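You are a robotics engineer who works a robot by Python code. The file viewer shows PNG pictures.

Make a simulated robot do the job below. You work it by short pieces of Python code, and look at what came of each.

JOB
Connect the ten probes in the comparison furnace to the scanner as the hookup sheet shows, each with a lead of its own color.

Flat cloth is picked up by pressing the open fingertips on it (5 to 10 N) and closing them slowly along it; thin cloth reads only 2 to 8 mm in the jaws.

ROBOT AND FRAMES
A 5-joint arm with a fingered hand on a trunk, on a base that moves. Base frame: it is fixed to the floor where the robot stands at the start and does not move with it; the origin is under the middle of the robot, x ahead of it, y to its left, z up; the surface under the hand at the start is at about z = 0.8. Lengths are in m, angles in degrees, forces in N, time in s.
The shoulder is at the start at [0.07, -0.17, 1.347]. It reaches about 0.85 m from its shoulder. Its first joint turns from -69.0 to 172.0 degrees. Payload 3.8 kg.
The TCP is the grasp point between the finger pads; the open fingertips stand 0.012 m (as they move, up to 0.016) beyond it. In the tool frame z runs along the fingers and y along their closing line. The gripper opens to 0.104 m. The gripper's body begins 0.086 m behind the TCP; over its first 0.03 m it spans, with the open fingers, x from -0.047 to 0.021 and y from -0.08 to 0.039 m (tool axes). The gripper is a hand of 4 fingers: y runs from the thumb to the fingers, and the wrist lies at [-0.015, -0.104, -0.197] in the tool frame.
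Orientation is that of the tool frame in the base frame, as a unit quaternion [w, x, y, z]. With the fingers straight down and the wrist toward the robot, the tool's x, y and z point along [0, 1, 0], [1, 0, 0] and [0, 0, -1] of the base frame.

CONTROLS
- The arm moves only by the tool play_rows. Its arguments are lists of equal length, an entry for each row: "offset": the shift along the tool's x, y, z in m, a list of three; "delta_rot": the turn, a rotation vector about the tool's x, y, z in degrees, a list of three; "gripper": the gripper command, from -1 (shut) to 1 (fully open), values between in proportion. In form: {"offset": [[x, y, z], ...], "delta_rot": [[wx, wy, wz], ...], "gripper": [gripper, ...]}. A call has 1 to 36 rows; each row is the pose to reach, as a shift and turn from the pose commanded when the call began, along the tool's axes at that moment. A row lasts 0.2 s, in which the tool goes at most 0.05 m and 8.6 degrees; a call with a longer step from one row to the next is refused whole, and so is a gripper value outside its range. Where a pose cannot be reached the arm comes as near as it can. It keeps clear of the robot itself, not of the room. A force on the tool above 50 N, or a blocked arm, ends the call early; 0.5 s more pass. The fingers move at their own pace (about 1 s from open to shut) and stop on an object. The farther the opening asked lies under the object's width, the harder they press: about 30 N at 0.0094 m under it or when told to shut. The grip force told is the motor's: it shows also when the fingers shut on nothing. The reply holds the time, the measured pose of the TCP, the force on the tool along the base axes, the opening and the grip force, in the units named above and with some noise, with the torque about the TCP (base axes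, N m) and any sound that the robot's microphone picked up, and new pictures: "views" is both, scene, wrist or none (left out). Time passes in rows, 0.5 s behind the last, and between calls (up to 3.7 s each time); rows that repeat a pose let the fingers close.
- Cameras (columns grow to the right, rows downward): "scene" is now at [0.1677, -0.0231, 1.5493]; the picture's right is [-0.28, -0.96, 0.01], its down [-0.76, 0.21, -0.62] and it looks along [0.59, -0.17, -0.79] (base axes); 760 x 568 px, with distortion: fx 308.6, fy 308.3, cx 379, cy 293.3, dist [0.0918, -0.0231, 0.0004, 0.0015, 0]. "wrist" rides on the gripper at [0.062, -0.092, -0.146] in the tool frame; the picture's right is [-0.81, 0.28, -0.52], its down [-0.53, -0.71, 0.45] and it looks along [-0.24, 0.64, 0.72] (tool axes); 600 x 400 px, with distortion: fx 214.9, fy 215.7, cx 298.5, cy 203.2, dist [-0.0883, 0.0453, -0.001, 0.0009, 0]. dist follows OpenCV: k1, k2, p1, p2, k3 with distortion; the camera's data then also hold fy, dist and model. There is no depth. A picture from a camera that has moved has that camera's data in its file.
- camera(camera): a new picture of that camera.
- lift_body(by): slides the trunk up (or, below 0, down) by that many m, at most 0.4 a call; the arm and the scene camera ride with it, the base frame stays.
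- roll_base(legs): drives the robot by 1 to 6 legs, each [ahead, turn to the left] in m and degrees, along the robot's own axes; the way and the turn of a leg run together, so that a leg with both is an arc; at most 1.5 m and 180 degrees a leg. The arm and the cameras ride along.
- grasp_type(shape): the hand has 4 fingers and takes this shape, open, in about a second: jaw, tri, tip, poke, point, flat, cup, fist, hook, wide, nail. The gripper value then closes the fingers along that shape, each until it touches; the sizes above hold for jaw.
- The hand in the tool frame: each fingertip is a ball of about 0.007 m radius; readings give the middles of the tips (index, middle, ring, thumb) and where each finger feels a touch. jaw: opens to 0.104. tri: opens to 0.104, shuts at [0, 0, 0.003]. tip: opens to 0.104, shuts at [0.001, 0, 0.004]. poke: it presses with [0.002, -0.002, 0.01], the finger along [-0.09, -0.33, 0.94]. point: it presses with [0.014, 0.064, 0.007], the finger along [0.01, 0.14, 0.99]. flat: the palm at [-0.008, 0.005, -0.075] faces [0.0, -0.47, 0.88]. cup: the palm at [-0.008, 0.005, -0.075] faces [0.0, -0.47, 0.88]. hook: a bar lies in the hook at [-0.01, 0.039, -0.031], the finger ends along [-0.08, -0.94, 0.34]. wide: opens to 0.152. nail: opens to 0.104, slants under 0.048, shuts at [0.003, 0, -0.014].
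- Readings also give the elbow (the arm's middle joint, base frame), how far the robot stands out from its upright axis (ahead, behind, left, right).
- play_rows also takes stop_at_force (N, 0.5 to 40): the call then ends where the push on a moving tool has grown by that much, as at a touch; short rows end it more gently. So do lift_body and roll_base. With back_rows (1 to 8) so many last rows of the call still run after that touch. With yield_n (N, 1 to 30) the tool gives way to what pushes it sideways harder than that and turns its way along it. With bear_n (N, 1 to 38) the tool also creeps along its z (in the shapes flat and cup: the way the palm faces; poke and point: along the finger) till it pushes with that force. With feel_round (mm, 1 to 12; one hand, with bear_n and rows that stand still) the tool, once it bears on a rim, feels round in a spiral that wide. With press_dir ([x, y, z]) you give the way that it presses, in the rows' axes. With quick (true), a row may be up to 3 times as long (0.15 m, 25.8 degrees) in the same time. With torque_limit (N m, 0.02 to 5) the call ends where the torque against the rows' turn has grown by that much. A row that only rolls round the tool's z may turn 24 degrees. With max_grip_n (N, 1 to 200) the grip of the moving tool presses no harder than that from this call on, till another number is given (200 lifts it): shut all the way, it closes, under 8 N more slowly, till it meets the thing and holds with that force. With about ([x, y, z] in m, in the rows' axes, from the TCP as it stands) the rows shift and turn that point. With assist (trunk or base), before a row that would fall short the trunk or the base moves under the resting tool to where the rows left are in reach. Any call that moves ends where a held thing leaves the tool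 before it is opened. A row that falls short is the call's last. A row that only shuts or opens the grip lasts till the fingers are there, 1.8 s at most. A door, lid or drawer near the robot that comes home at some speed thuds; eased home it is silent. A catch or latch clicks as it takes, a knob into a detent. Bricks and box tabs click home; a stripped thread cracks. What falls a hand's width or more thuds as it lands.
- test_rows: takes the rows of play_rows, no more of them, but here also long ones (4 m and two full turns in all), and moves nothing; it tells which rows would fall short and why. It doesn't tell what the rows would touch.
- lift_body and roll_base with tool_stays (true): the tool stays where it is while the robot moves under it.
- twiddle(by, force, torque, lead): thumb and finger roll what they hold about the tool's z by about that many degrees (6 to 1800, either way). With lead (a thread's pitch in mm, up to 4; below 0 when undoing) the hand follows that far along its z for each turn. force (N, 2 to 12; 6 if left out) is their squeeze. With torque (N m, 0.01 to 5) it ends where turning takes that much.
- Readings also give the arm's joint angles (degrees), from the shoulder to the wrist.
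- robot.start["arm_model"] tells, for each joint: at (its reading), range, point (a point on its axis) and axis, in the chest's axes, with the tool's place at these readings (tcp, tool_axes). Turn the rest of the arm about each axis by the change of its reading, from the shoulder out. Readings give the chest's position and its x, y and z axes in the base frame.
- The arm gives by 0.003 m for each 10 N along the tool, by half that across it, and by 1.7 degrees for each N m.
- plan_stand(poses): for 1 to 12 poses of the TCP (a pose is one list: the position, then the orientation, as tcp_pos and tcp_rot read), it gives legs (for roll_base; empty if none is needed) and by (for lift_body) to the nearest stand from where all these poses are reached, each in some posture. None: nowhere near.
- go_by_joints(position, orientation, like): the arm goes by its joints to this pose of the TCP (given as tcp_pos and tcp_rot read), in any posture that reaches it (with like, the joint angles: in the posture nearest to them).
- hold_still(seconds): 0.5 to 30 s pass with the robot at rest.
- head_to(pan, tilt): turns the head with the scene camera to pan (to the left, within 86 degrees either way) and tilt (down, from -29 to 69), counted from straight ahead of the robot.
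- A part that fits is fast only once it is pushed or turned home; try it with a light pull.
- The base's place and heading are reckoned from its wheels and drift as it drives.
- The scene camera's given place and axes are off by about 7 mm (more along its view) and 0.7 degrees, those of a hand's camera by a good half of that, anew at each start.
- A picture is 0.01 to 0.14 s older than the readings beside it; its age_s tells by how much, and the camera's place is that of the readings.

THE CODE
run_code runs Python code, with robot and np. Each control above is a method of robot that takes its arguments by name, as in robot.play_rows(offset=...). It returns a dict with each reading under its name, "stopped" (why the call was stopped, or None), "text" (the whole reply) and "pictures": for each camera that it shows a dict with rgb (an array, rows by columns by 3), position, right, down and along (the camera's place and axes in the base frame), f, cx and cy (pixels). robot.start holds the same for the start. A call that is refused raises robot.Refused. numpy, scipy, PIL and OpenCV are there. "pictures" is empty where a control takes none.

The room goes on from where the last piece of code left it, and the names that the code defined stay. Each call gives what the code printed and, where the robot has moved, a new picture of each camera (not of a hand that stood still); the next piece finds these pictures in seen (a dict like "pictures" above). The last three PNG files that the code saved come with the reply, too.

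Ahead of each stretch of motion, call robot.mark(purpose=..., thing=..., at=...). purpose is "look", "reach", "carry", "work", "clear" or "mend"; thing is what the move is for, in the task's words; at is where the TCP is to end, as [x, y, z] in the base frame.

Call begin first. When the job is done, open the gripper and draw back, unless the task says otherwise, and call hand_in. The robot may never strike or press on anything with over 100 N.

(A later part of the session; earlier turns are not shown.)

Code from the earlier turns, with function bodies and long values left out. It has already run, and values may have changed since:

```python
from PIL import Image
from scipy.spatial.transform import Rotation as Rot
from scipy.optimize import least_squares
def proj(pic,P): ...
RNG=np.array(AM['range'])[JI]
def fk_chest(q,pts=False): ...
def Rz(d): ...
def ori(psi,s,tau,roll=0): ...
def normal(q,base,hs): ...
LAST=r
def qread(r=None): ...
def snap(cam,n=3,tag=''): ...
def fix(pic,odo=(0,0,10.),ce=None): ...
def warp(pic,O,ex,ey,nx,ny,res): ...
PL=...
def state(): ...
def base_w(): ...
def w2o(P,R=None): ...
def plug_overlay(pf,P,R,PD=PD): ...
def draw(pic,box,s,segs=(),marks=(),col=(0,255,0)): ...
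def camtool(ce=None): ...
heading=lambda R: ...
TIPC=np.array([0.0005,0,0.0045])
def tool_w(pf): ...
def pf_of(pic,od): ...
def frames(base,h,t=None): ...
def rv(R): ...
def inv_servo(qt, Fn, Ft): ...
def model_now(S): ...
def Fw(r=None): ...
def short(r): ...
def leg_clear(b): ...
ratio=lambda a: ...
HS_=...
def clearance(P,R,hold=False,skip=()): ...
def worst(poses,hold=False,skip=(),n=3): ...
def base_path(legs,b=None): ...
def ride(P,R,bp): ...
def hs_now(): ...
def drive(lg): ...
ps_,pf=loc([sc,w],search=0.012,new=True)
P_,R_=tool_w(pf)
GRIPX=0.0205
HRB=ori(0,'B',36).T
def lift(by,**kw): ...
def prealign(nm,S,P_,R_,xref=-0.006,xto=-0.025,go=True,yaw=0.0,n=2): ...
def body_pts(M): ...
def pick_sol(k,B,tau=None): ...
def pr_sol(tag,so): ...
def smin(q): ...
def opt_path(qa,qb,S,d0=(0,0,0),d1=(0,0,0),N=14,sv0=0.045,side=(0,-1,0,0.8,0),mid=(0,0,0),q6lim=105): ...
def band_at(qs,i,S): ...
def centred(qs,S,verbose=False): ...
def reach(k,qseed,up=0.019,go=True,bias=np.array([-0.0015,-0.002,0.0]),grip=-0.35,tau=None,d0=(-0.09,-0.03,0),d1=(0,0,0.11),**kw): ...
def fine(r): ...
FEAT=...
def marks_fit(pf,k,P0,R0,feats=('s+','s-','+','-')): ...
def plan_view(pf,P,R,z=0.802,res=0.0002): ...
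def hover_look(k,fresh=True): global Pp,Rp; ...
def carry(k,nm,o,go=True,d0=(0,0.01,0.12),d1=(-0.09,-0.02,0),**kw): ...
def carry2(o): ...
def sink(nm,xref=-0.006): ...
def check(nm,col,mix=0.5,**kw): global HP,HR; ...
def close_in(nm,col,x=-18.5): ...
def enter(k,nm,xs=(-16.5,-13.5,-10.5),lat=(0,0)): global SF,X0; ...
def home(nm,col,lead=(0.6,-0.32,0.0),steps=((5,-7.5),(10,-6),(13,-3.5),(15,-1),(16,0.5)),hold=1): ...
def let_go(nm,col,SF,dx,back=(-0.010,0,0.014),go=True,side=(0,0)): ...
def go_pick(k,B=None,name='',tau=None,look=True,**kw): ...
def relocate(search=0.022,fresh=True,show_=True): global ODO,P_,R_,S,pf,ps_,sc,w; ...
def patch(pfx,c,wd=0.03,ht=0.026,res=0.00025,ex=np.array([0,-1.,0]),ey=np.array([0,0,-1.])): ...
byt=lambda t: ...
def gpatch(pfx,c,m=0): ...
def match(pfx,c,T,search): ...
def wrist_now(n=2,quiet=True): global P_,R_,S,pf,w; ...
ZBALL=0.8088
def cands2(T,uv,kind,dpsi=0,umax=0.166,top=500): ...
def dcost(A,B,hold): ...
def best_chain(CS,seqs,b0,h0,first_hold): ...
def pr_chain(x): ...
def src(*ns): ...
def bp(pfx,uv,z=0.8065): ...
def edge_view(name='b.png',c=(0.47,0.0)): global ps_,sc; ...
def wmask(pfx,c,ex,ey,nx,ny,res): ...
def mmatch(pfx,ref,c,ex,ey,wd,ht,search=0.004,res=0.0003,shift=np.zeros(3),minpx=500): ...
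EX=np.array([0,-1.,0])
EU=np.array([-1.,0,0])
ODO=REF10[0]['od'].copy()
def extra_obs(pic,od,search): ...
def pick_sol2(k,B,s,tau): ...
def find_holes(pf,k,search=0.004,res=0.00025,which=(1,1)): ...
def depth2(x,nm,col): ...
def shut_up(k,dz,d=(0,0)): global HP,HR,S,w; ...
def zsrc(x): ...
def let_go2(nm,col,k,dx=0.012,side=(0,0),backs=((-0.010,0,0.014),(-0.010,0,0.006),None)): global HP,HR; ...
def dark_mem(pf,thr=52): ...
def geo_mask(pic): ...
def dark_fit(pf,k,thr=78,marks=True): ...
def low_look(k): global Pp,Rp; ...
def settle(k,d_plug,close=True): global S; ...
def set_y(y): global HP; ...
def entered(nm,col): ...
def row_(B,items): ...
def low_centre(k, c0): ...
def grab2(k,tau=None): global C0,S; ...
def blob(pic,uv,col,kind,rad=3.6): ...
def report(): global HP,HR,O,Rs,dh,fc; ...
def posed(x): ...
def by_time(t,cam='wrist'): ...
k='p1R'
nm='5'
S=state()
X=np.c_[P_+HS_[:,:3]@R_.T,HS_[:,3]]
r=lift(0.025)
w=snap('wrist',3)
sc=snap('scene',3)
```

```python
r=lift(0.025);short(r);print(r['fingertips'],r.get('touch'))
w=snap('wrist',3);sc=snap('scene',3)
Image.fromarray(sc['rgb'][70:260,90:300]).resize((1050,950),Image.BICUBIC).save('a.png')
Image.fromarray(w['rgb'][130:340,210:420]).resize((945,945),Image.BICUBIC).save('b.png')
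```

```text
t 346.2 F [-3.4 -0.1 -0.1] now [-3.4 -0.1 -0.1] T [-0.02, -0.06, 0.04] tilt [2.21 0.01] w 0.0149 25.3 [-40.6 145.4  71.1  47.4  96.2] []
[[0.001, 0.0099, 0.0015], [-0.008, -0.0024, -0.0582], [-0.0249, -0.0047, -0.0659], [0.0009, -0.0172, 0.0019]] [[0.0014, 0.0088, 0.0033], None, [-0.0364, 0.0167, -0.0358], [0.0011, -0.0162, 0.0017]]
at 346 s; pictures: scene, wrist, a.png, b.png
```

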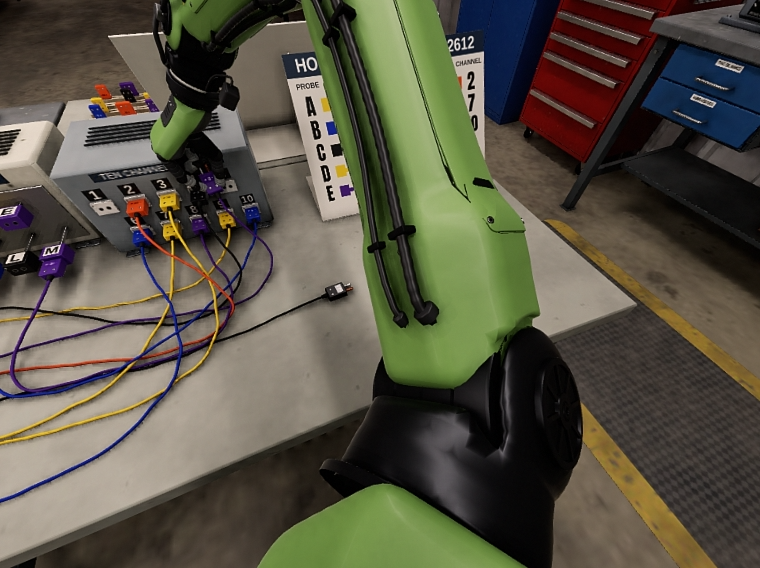

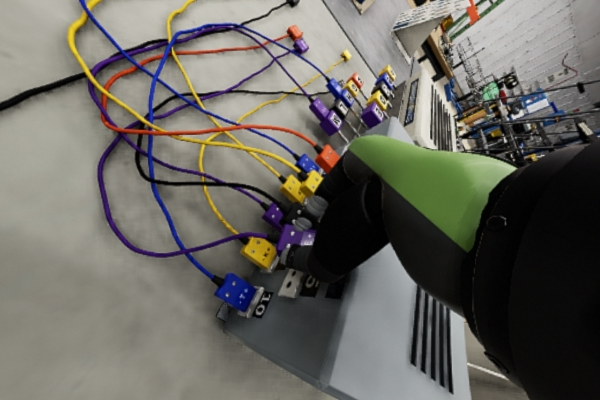

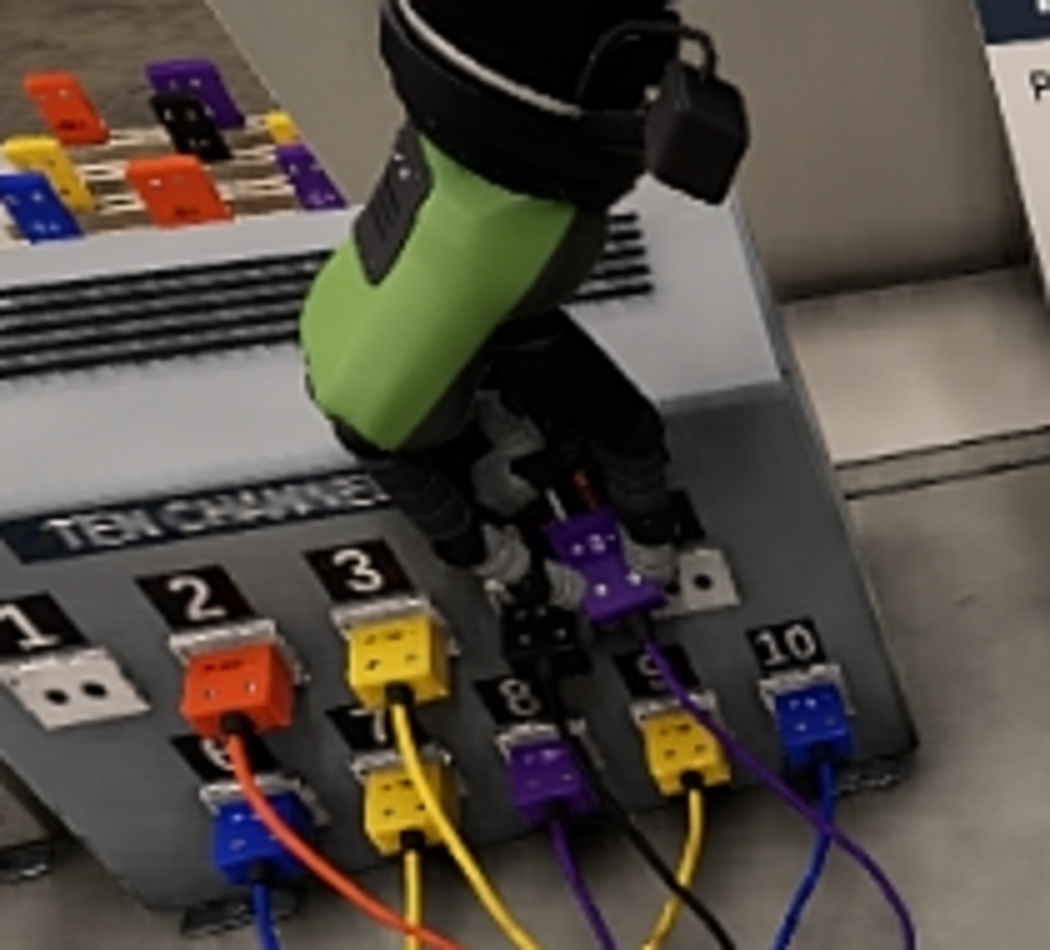

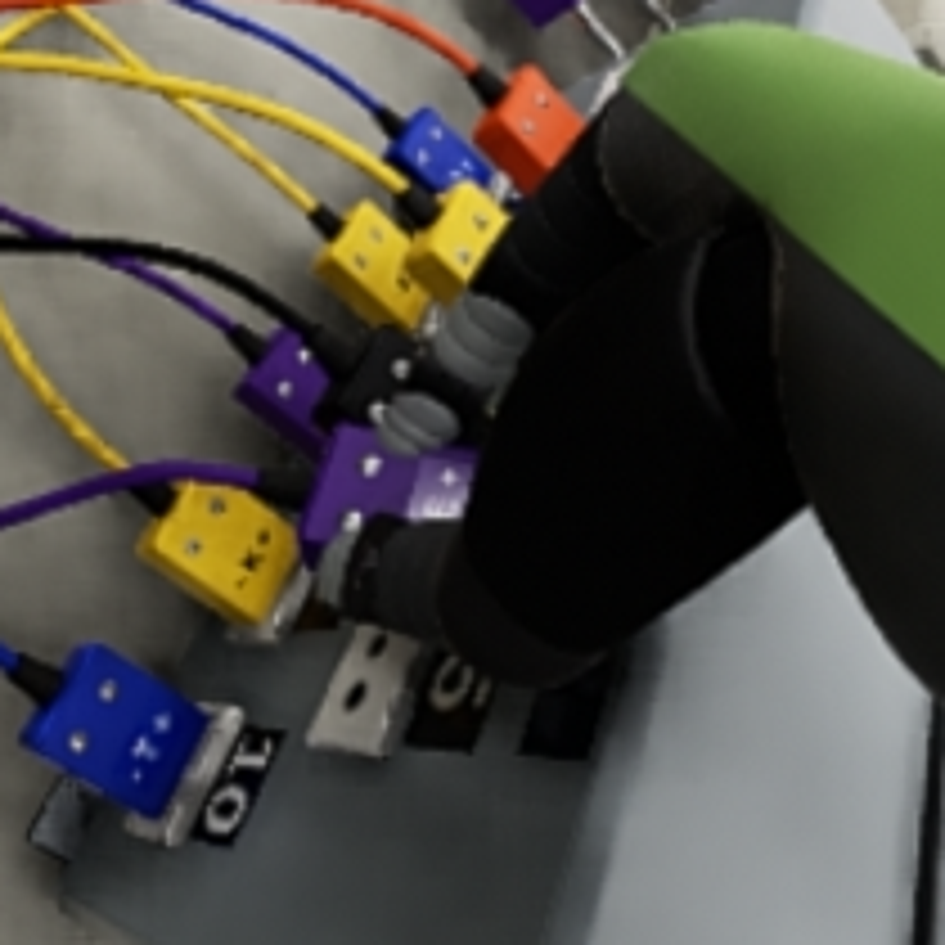

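```python
wrist_now(3,False)
ct=dict(camtool(),rgb=w['rgb']);pts={a:blob(w,uv,'p',a) for a,uv in (('s+',(292,233.2)),('s-',(287.8,245.4)),('+',(309.4,235.6)))};print(pts)
pts['+']=np.array([309.4,235.6]);tips=np.array(LAST['fingertips']);mid=(tips[0]+tips[3])/2
def pose_(x):
    R=HRB@Rot.from_rotvec(np.radians([0,x[3],0])).as_matrix()@Rot.from_rotvec(np.radians([x[4],0,x[5]])).as_matrix();return mid-R@(x[:3]*1e-3),R
s=least_squares(lambda x:np.r_[np.concatenate([(proj(ct,pose_(x)[0]+pose_(x)[1]@np.array(FEAT[a]))-b)/0.4 for a,b in pts.items()]),x[1]/0.7,x[4]/4,x[5]/4],[-20,0,2,-60,0,0]);print(s.x.round(1),s.fun.round(1))
HP,HR=pose_(s.x);Rw=R_@HR;print('tau %.1f'%np.degrees(np.arctan2(HR[2,0],-HR[2,2])),'plug axis',Rw[:,0].round(2),'y',Rw[:,1].round(2),'face',(P_+R_@HP).round(3),'tool z',R_[:,2].round(2),'tool y',R_[:,1].round(2))
Image.fromarray(draw(w,(265,205,335,275),10,plug_overlay(ct,HP,HR),[(proj(ct,HP+np.array([FEAT[k_] for k_ in FEAT])@HR.T),(255,0,0))])).save('a.png')
im=warp(pf,np.array([0.68,0.0,0.8065]),EX,EU,1400,600,0.0007);Image.fromarray(im).save('b.png')
```

```text
loc ['*'] rms 0.07 pe [[-0.5, -0.6, -0.4, -0.0, 0.0, -0.0]] base [ 0.127 -0.295 40.876]
{'s+': array([292.0616, 232.9066]), 's-': array([288.0707, 245.3512]), '+': array([309.2377, 235.7491])}
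[-21.3  -0.5   2.2 -75.2   0.8   1.3] [-1.   0.6 -1.  -0.1  1.9 -0.2 -0.7  0.2  0.3]
tau -39.2 plug axis [0.65 0.15 0.74] y [-0.07  0.99 -0.14] face [ 0.876 -0.224  0.941] tool z [ 0.18 -0.12 -0.98] tool y [-0.05  0.99 -0.13]
at 346 s; pictures: scene, wrist, a.png, b.png
```

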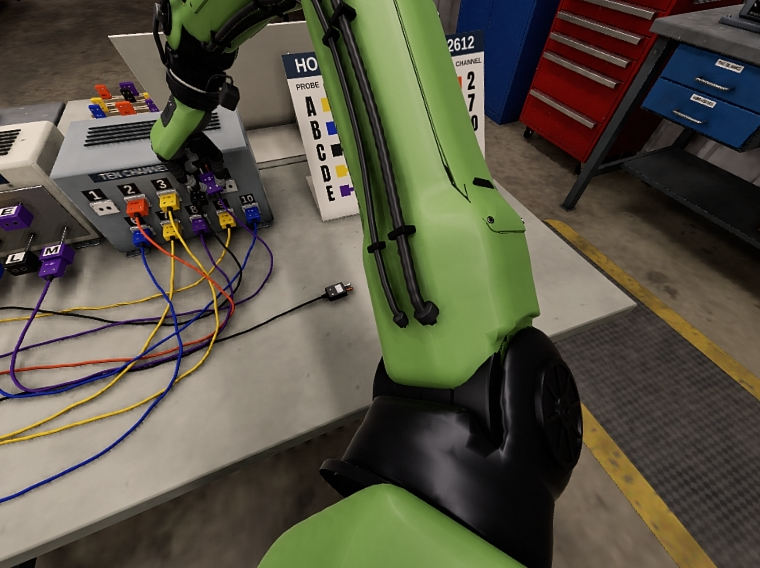

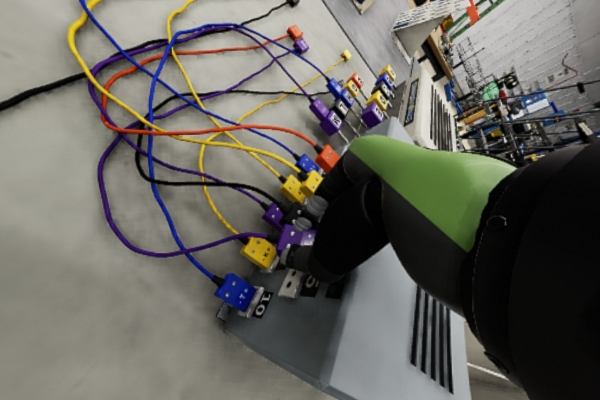

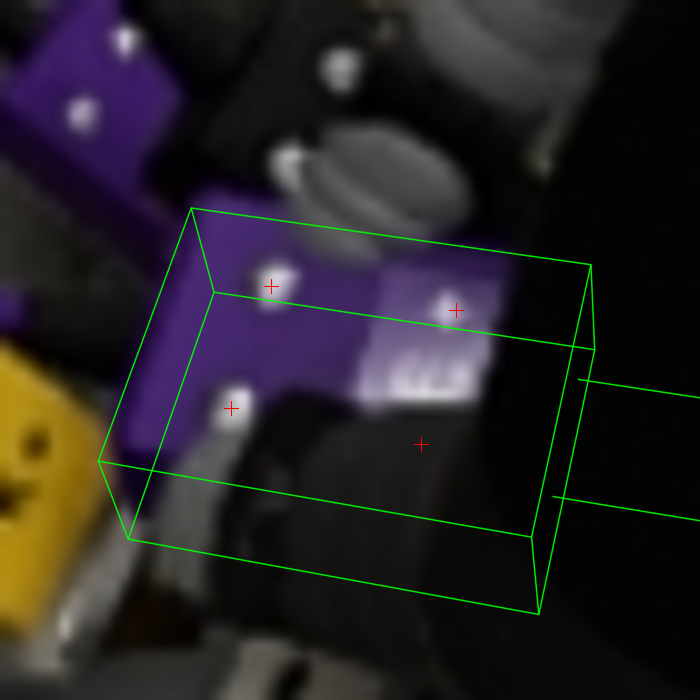

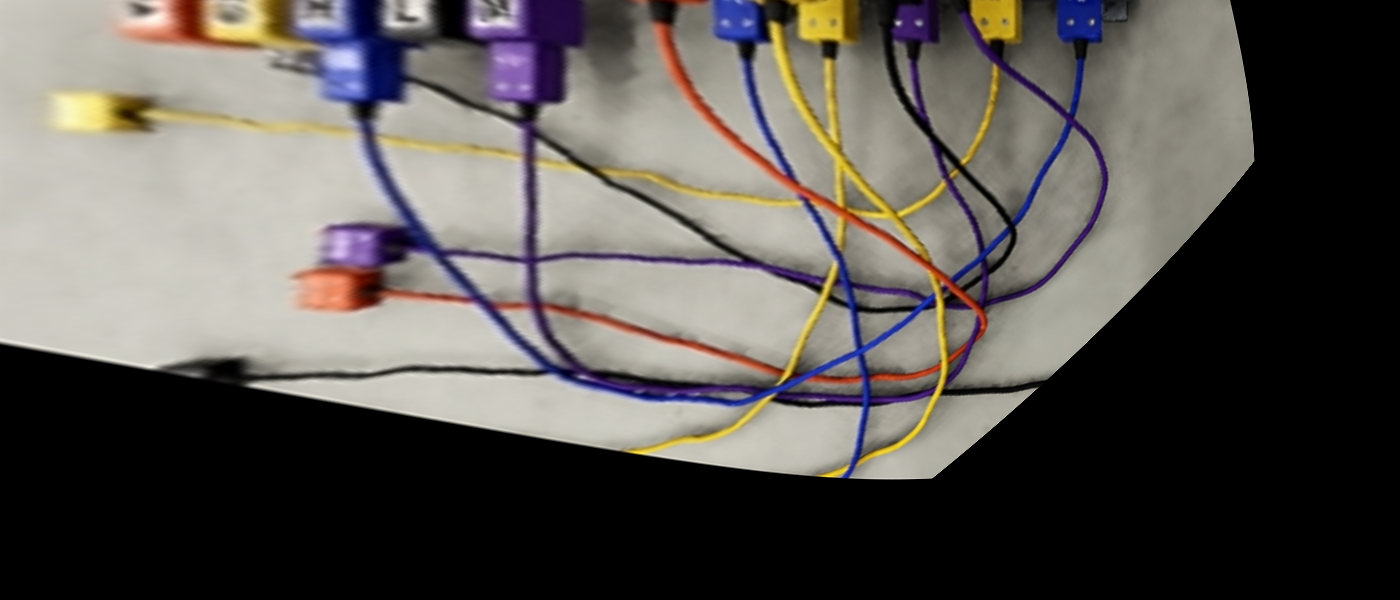

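```python
import time
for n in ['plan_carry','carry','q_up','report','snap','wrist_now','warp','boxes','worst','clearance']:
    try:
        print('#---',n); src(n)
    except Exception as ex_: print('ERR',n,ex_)
sc=snap('scene',2);w=snap('wrist',2)
Image.fromarray(sc['rgb'].astype(np.uint8)).resize((1520,1136),Image.LANCZOS).save('a.png')
Image.fromarray(w['rgb'].astype(np.uint8)).resize((1500,1000),Image.LANCZOS).save('b.png')
```

```text
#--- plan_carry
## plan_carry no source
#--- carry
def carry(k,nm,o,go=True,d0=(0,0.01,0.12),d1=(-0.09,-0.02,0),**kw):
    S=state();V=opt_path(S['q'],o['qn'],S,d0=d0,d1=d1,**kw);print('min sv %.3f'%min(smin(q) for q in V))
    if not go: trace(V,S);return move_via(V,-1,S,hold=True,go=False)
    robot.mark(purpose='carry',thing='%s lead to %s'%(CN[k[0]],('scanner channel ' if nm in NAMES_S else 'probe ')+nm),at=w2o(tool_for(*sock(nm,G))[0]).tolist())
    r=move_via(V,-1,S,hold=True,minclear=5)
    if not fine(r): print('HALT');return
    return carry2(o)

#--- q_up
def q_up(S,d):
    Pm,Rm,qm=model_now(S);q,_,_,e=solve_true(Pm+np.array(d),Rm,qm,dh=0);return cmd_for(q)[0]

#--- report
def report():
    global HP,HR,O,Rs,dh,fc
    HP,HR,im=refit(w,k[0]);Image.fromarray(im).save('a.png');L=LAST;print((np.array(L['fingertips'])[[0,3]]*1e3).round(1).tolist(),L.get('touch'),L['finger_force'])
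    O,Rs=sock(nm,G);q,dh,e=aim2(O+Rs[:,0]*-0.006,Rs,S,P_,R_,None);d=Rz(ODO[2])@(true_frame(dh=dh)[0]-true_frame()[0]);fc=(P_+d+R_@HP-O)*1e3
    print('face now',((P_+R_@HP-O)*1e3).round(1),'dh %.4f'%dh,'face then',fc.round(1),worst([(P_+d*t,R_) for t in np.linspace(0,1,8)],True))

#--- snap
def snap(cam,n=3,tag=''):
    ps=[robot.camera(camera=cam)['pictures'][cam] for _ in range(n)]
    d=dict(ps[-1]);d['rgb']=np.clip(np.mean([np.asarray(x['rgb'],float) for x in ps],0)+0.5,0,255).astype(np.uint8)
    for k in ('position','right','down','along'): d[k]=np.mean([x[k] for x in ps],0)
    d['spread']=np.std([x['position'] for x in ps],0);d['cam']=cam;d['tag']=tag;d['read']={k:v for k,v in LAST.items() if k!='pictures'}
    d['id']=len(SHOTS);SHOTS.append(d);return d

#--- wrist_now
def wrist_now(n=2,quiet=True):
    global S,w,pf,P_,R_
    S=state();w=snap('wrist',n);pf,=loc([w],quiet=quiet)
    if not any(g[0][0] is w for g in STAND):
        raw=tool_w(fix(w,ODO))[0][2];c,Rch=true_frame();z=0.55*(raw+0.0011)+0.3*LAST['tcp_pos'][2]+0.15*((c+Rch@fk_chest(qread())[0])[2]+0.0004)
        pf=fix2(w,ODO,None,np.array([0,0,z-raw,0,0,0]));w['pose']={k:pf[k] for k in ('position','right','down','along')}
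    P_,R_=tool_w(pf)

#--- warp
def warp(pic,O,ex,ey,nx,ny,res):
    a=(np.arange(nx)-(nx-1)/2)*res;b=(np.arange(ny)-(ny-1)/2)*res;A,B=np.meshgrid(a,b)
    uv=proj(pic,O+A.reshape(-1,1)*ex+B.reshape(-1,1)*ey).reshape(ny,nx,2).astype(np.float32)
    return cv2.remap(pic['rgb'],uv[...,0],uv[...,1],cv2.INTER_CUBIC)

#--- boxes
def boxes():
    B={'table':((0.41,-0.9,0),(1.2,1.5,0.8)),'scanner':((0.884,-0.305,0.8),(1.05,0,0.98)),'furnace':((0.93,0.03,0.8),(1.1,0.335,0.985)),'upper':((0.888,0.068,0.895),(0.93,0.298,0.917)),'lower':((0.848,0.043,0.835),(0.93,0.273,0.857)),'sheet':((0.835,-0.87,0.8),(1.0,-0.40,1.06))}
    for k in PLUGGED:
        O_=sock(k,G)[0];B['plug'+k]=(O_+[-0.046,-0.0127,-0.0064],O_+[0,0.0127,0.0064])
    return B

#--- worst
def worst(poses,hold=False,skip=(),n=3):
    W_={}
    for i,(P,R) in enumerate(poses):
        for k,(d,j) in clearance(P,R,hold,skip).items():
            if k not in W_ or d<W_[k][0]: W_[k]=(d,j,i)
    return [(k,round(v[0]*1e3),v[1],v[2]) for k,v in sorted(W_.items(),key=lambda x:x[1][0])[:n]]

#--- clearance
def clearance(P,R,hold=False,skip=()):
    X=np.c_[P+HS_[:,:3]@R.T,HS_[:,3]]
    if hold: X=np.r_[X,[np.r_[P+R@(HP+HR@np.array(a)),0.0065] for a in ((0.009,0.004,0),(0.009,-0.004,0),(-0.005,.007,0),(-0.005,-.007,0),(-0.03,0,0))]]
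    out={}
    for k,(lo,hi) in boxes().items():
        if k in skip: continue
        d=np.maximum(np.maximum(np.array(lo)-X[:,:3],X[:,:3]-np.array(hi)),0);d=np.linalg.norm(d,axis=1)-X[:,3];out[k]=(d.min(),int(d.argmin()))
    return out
at 346 s; pictures: a.png, b.png
```

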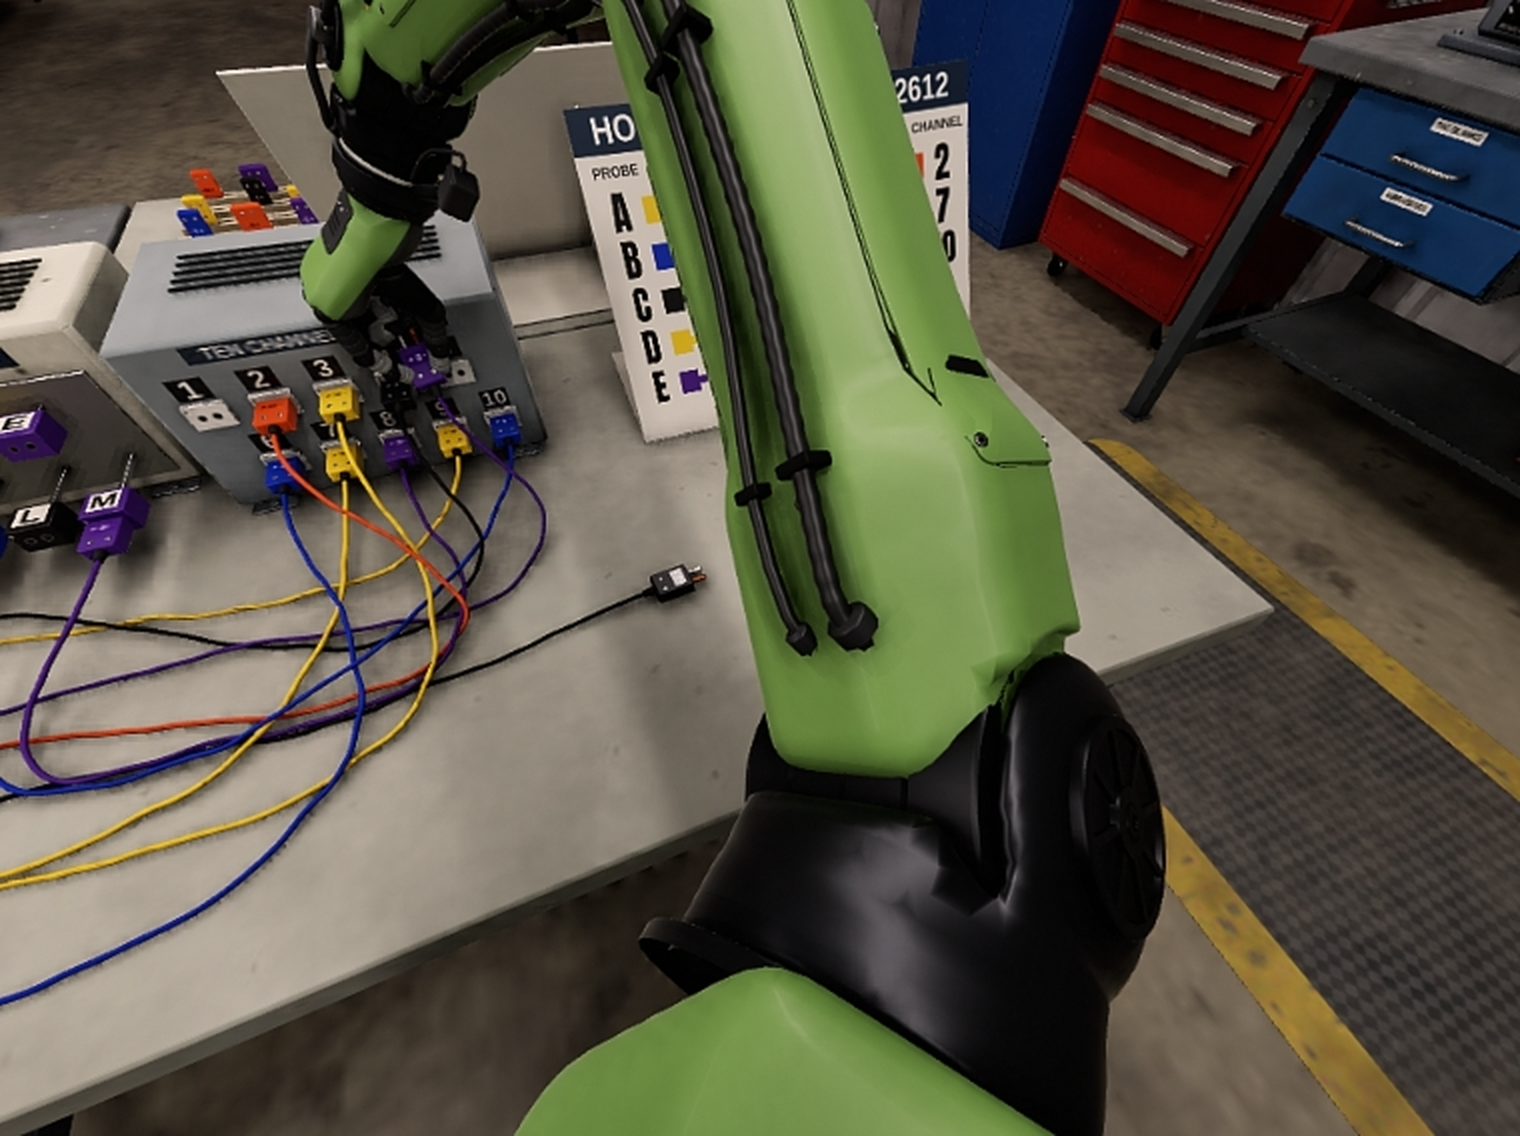

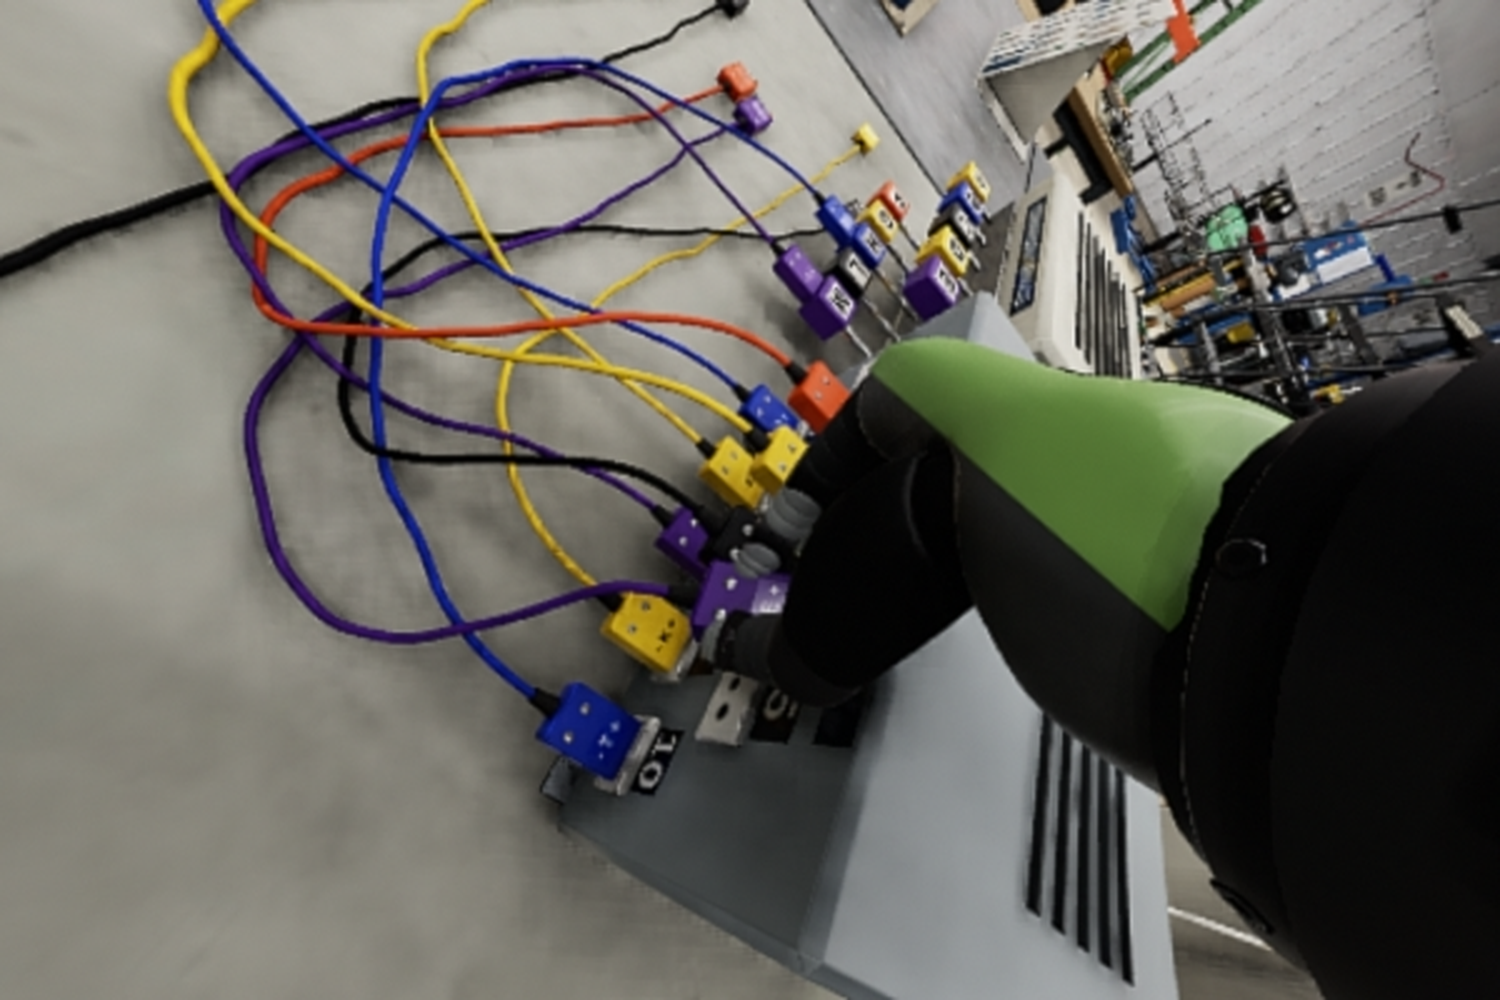

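```python
S=state()
print(base_w(),hs_now(),qread(),LAST['tcp_pos'],Fw())
ps_=pf_of(sc,ODO)
def plan(pic,c,nu,nv,res,z=0.802,grid_=0.05):
    im=Image.fromarray(warp(pic,np.array([c[0],c[1],z]),np.array([0,-1.,0]),np.array([-1.,0,0]),nv,nu,res));from PIL import ImageDraw
    d=ImageDraw.Draw(im)
    for u in np.arange(0.4,1.0,grid_):
        y=(c[0]-u)/res+(nu-1)/2
        if 0<y<nu: d.line([(0,y),(12,y)],fill=(255,0,0));d.text((14,y-5),'%.2f'%u,fill=(255,0,0))
    for v in np.arange(-0.8,0.8,grid_):
        x=(c[1]-v)/res+(nv-1)/2
        if 0<x<nv: d.line([(x,nu-12),(x,nu)],fill=(255,0,0));d.text((x-12,nu-24),'%.2f'%v,fill=(255,0,0))
    return im
plan(ps_,(0.68,-0.2),700,1000,0.0007).save('a.png')
pf=pf_of(w,ODO);P_,R_=tool_w(pf);print(P_,R_.round(2),model_now(S)[0])
plan(pf,(0.68,-0.2),700,1000,0.0007).save('b.png')
```

```text
[ 0.1274 -0.2951 40.876 ] 1.0506 [-40.6 145.4  71.1  47.4  96.2] [0.7969, -0.4262, 0.9299] [-3.4 -0.1 -0.1]
locate n 10 rms 0.06 pe [[-0.0, -0.0, 0.2, -0.0, -0.0, 0.0]]
locate: too few
[ 0.8617 -0.2232  0.9287] [[-0.98 -0.05  0.18]
 [-0.07  0.99 -0.12]
 [-0.17 -0.13 -0.98]] [ 0.8619 -0.2245  0.9278]
at 346 s; pictures: scene, wrist, a.png, b.png
```

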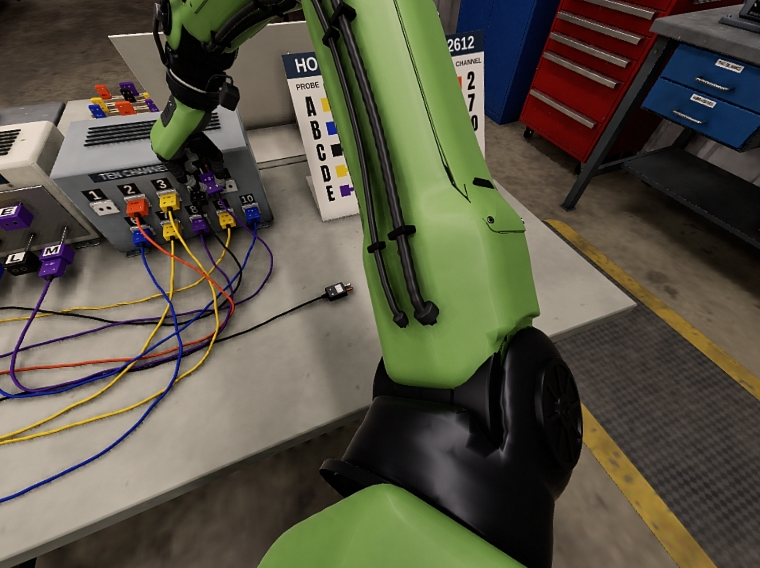

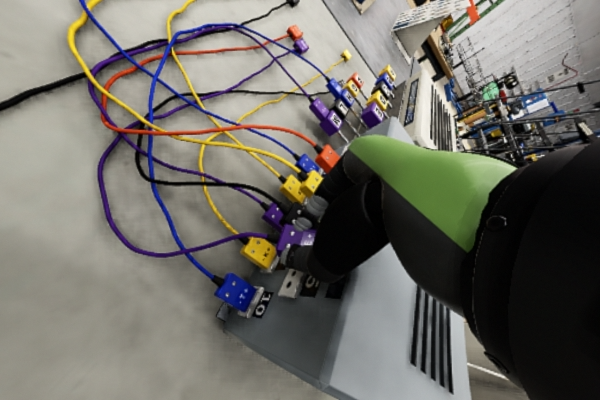

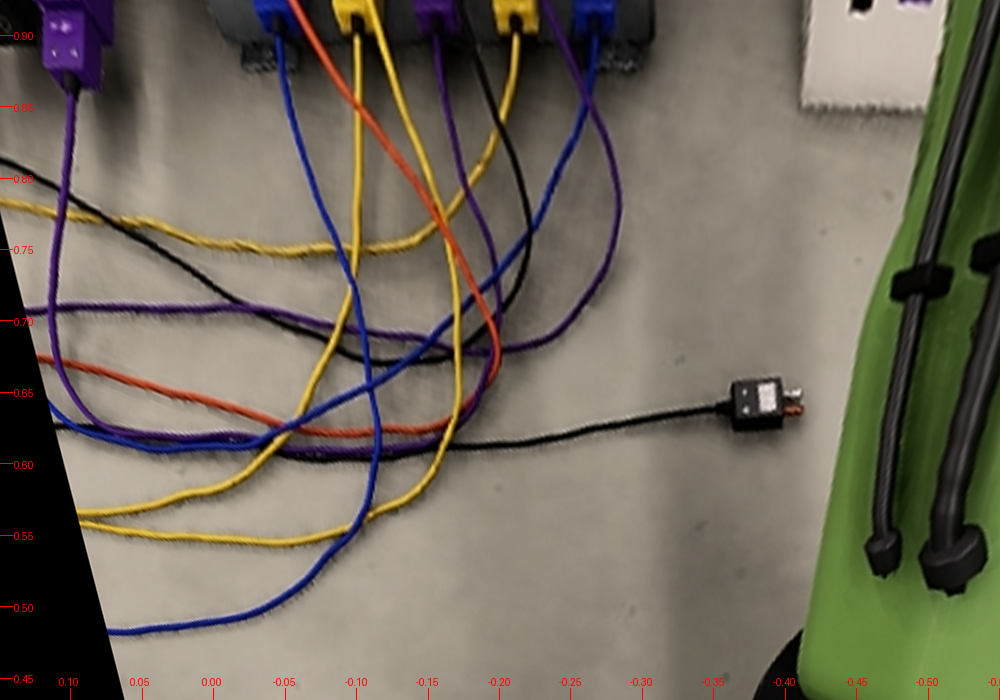

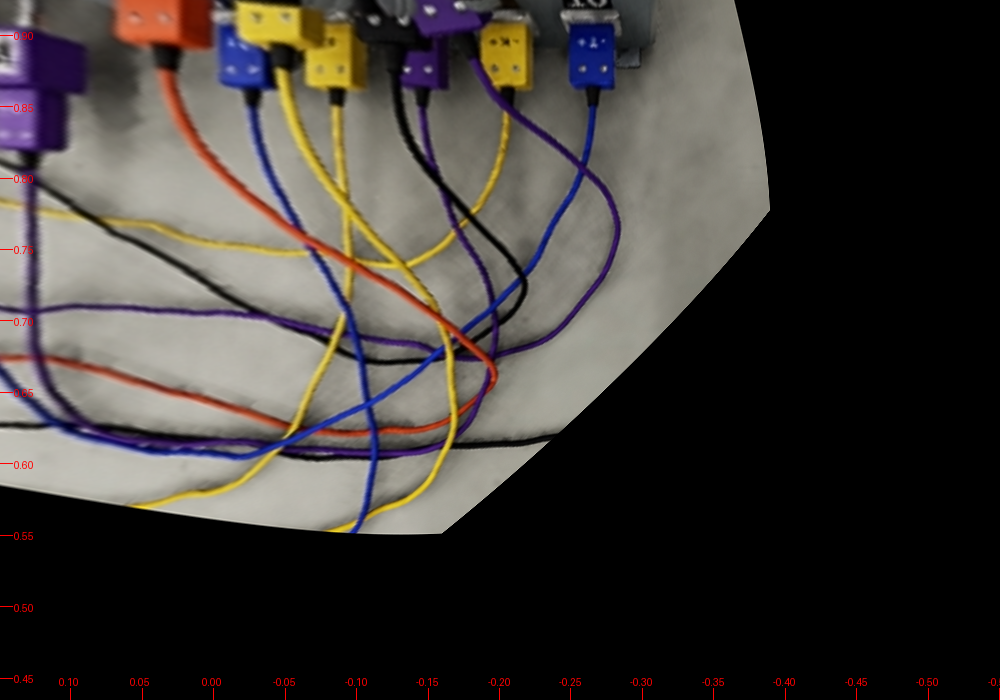

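```python
print(LAST['text'])
for lg in ([[-0.10,-6.]],[[-0.11,-5.]],[[-0.16,0.]]):
    bp=base_path(lg);rd=ride(P_,R_,bp);print(lg,bp[-1].round(3),rd[-1][0].round(3),'face',(rd[-1][0]+rd[-1][1]@HP).round(3),'psi',heading(rd[-1][1]@HR),[leg_clear(b).round(3) for b in bp[[0,-1]]])
    print('  ',[worst([x],True,n=2) for x in rd[:6]], worst([(rd[-1][0]+[0,0,z],rd[-1][1]) for z in np.linspace(0,-0.1,6)],True))
    c=rd[-1][0]+rd[-1][1]@(HP+HR[:,0]*-0.0175);PL['p1R']=(c[0],c[1],heading(rd[-1][1]@HR));pr_sol('pick',pick_sol('p1R',bp[-1]))
```

```text
clock: 346.2
tcp_pos: [0.7969, -0.4262, 0.9299]
tcp_rot: [0.079, 0.084, 0.991, -0.072]
wrist_force: [-3.3, 0.7, -0.1]
ft_torque: [-0.02, -0.06, 0.04]
grip_width: 0.0149
finger_force: 25.3
shape: tip
fingertips: [[0.001, 0.0099, 0.0015], [-0.008, -0.0024, -0.0582], [-0.0249, -0.0047, -0.0659], [0.0009, -0.0172, 0.0019]]
touch: [[0.0014, 0.0088, 0.0033], -, [-0.0364, 0.0167, -0.0358], [0.0011, -0.0162, 0.0017]]
joint angles: [-40.6, 145.4, 0.0, 71.1, 0.0, 47.4, 96.2]
elbow: [0.4791, -0.5227, 1.2462]
trunk travel left (down, up): [-0.504, 0.436]
robot x, y, heading: [0.0656, -0.327, 27.7]
stands out: [0.649, 0.272, 0.309, 0.534]
chest position: [0.0886, -0.3615, 1.0557]
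chest axes: [[0.8854, 0.4649, -0.0001], [-0.4646, 0.8847, 0.0385], [0.018, -0.034, 0.9993]]
head pan, tilt: [-62.1, 50.1]
stops so far: 7
[[-0.1, -6.0]] [ 0.049 -0.356 34.876] [ 0.786 -0.362  0.929] face [ 0.801 -0.363  0.942] psi 7.155174456220039 [np.float64(0.277), np.float64(0.276)]
   [[('scanner', -9, 8, 0), ('plug4', 1, 0, 0)], [('scanner', -1, 8, 0), ('plug4', 4, 0, 0)], [('scanner', 8, 8, 0), ('plug4', 19, 0, 0)], [('scanner', 16, 9, 0), ('plug4', 30, 1, 0)], [('scanner', 24, 9, 0), ('sheet', 25, 12, 0)], [('sheet', 16, 12, 0), ('scanner', 33, 9, 0)]] [('table', 13, 19, 5), ('sheet', 21, 12, 2), ('plug10', 55, 1, 5)]
[[-0.11, -5.0]] [ 0.041 -0.363 35.876] [ 0.779 -0.356  0.929] face [ 0.794 -0.357  0.942] psi 8.15517445622004 [np.float64(0.277), np.float64(0.276)]
   [[('scanner', -9, 8, 0), ('plug4', 1, 0, 0)], [('scanner', 0, 8, 0), ('plug4', 3, 0, 0)], [('scanner', 10, 8, 0), ('plug4', 17, 0, 0)], [('scanner', 19, 9, 0), ('plug4', 29, 1, 0)], [('scanner', 29, 9, 0), ('sheet', 29, 12, 0)], [('sheet', 21, 12, 0), ('scanner', 38, 9, 0)]] [('table', 13, 19, 5), ('sheet', 27, 12, 2), ('plug10', 59, 9, 5)]
[[-0.16, 0.0]] [ 0.006 -0.4   40.876] [ 0.741 -0.328  0.929] face [ 0.756 -0.328  0.942] psi 13.155174456220044 [np.float64(0.277), np.float64(0.277)]
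   [[('scanner', -9, 8, 0), ('plug4', 1, 0, 0)], [('plug4', 2, 0, 0), ('scanner', 6, 8, 0)], [('plug4', 12, 0, 0), ('scanner', 20, 9, 0)], [('plug4', 30, 0, 0), ('scanner', 35, 9, 0)], [('plug4', 48, 1, 0), ('sheet', 49, 12, 0)], [('sheet', 47, 12, 0), ('scanner', 65, 9, 0)]] [('table', 13, 19, 5), ('sheet', 60, 13, 4), ('plug10', 72, 8, 5)]
at 346 s; pictures: none, as the robot has not moved
```

```python
def best_pick(c,psi,B,tau=37,s='B',q0=(-37,130,100,1,74),h0=1.03,wm=(1,0.4,2.5),z=None):
    R=ori(psi,s,tau);F=Rz(psi);ct=np.array([c[0],c[1],ZBALL if z is None else z])+F[:,0]*(0.0175-GRIPX);Wm=np.diag(wm)@F.T
    def fk_(x):
        cc,Rch=frames(np.array(B,float),x[5],None)[1];p1,R1=fk_chest(x[:5]);return cc+Rch@p1,Rch@R1
    def f(x):
        P,R_=fk_(x);return np.r_[P+R_@TIPC-ct,0.03*Wm@rv(R_@R.T),np.clip(RNG[:,0]+2-x[:5],0,None)*0.003,np.clip(x[:5]-RNG[:,1]+2,0,None)*0.003]
    s_=least_squares(f,np.r_[q0,h0],x_scale=[1]*5+[0.01]);x=s_.x;P,R_=fk_(x)
    qn,ep,er,dq=inv_servo(x[:5],*frames(np.array(B,float),x[5],None))
    return dict(q=x[:5],h=x[5],err=F.T@np.degrees(rv(R_@R.T)),res=np.linalg.norm(s_.fun[:3]),qn=qn,ep=ep,ratio=ratio(dict(n=normal(x[:5],(0,0,0),1.3)[0])))
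def pb(tag,o): print(tag,'q',o['q'].round(),'qn',o['qn'].round(),'h %.3f'%o['h'],'err',o['err'].round(1),'res %.1f e %.0f ratio %.2f'%(o['res']*1e3,o['ep']*1e3,o['ratio']))
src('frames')
for lg in ([[-0.10,-6.]],[[-0.11,-5.]],[[-0.13,-3.]],[[-0.16,0.]]):
    bp=base_path(lg);P,R=ride(P_,R_,bp)[-1];psi=heading(R@HR);c=P+R@TIPC+Rz(psi)[:,0]*0.004
    for dp in (0,-7,-13): pb(str(lg)+' psi %.0f'%(psi+dp),best_pick(c,psi+dp,bp[-1]))
```

```text
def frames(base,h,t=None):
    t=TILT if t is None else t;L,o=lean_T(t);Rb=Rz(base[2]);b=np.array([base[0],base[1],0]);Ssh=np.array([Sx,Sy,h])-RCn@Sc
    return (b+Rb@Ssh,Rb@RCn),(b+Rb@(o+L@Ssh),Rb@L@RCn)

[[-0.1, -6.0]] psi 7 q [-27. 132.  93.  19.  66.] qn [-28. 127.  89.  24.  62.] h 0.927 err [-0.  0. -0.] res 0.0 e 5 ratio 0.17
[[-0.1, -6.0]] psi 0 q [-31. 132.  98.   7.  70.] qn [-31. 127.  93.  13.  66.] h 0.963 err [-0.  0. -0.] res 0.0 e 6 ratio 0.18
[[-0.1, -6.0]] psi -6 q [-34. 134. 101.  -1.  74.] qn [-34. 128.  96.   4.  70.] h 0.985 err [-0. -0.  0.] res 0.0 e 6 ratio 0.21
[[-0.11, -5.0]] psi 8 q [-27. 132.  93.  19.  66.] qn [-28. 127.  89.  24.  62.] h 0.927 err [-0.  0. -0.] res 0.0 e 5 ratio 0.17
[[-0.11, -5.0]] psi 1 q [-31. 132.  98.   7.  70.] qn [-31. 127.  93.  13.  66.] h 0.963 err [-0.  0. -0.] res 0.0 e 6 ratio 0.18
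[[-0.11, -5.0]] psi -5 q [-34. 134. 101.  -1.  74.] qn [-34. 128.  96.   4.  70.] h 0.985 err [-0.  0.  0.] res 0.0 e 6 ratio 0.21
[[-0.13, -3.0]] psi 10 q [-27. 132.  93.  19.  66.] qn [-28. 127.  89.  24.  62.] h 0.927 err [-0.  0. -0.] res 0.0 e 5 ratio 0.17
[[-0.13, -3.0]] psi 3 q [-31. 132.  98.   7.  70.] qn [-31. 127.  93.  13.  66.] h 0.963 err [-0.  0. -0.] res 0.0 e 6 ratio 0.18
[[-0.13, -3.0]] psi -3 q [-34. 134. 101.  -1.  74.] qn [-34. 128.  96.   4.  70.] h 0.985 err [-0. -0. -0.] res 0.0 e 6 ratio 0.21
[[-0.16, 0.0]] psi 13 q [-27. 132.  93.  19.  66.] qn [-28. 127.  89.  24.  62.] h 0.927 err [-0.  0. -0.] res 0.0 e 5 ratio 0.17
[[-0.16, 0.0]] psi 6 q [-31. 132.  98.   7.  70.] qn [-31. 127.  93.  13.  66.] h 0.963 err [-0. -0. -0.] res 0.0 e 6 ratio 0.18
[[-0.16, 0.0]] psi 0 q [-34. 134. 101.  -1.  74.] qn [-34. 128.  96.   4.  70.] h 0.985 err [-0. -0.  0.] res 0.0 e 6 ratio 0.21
at 346 s; pictures: none, as the robot has not moved
```

```python
lg=[[-0.12,-4.]];bp=base_path(lg);Pe,Re=ride(P_,R_,bp)[-1]
robot.mark(purpose='mend',thing='purple lead plug, set down to grip anew',at=w2o(np.array([Pe[0],Pe[1],0.815])).tolist())
r=drive(lg);short(r);print(r.get('touch'))
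if fine(r):
    S=state();Pm,Rm,_=model_now(S);print(Pm)
    r=lift(-0.07);short(r);print(r.get('touch'),r['fingertips'])
sc=snap('scene',2);w=snap('wrist',2);S=state();Pm,Rm,_=model_now(S);print(Pm,hs_now())
Image.fromarray(w['rgb']).resize((1500,1000),Image.LANCZOS).save('b.png')
```

```text
drove [[-0.12, -4.0]] None tilt [0.24 1.33] F [ 0.   0.4 -1. ]
t 348.0 F [ 0.   0.4 -1. ] now [ 0.   0.4 -1. ] T [0.02, 0.01, 0.04] tilt [0.24 1.33] w 0.0186 13.8 [-40.5 140.4  68.1  50.3  92.3] []
[[0.0033, 0.0092, 0.0023], None, None, [0.0, -0.0172, 0.0023]]
[ 0.7857 -0.3424  0.9255]
t 349.4 F [-0.1 -0.   0.2] now [-0.1 -0.   0.2] T [0.02, -0.02, 0.02] tilt [0.22 1.29] w 0.0186 13.8 [-40.7 140.3  68.2  50.1  92.2] []
[[0.0036, 0.0094, 0.0018], None, None, [0.0011, -0.0165, 0.0039]] [[0.0029, 0.0101, 0.0019], [-0.0085, -0.0019, -0.059], [-0.0253, -0.0038, -0.0663], [0.0015, -0.0189, 0.0021]]
[ 0.7833 -0.3442  0.8557] 0.9805999999999999
at 350 s; pictures: scene, wrist, b.png
```

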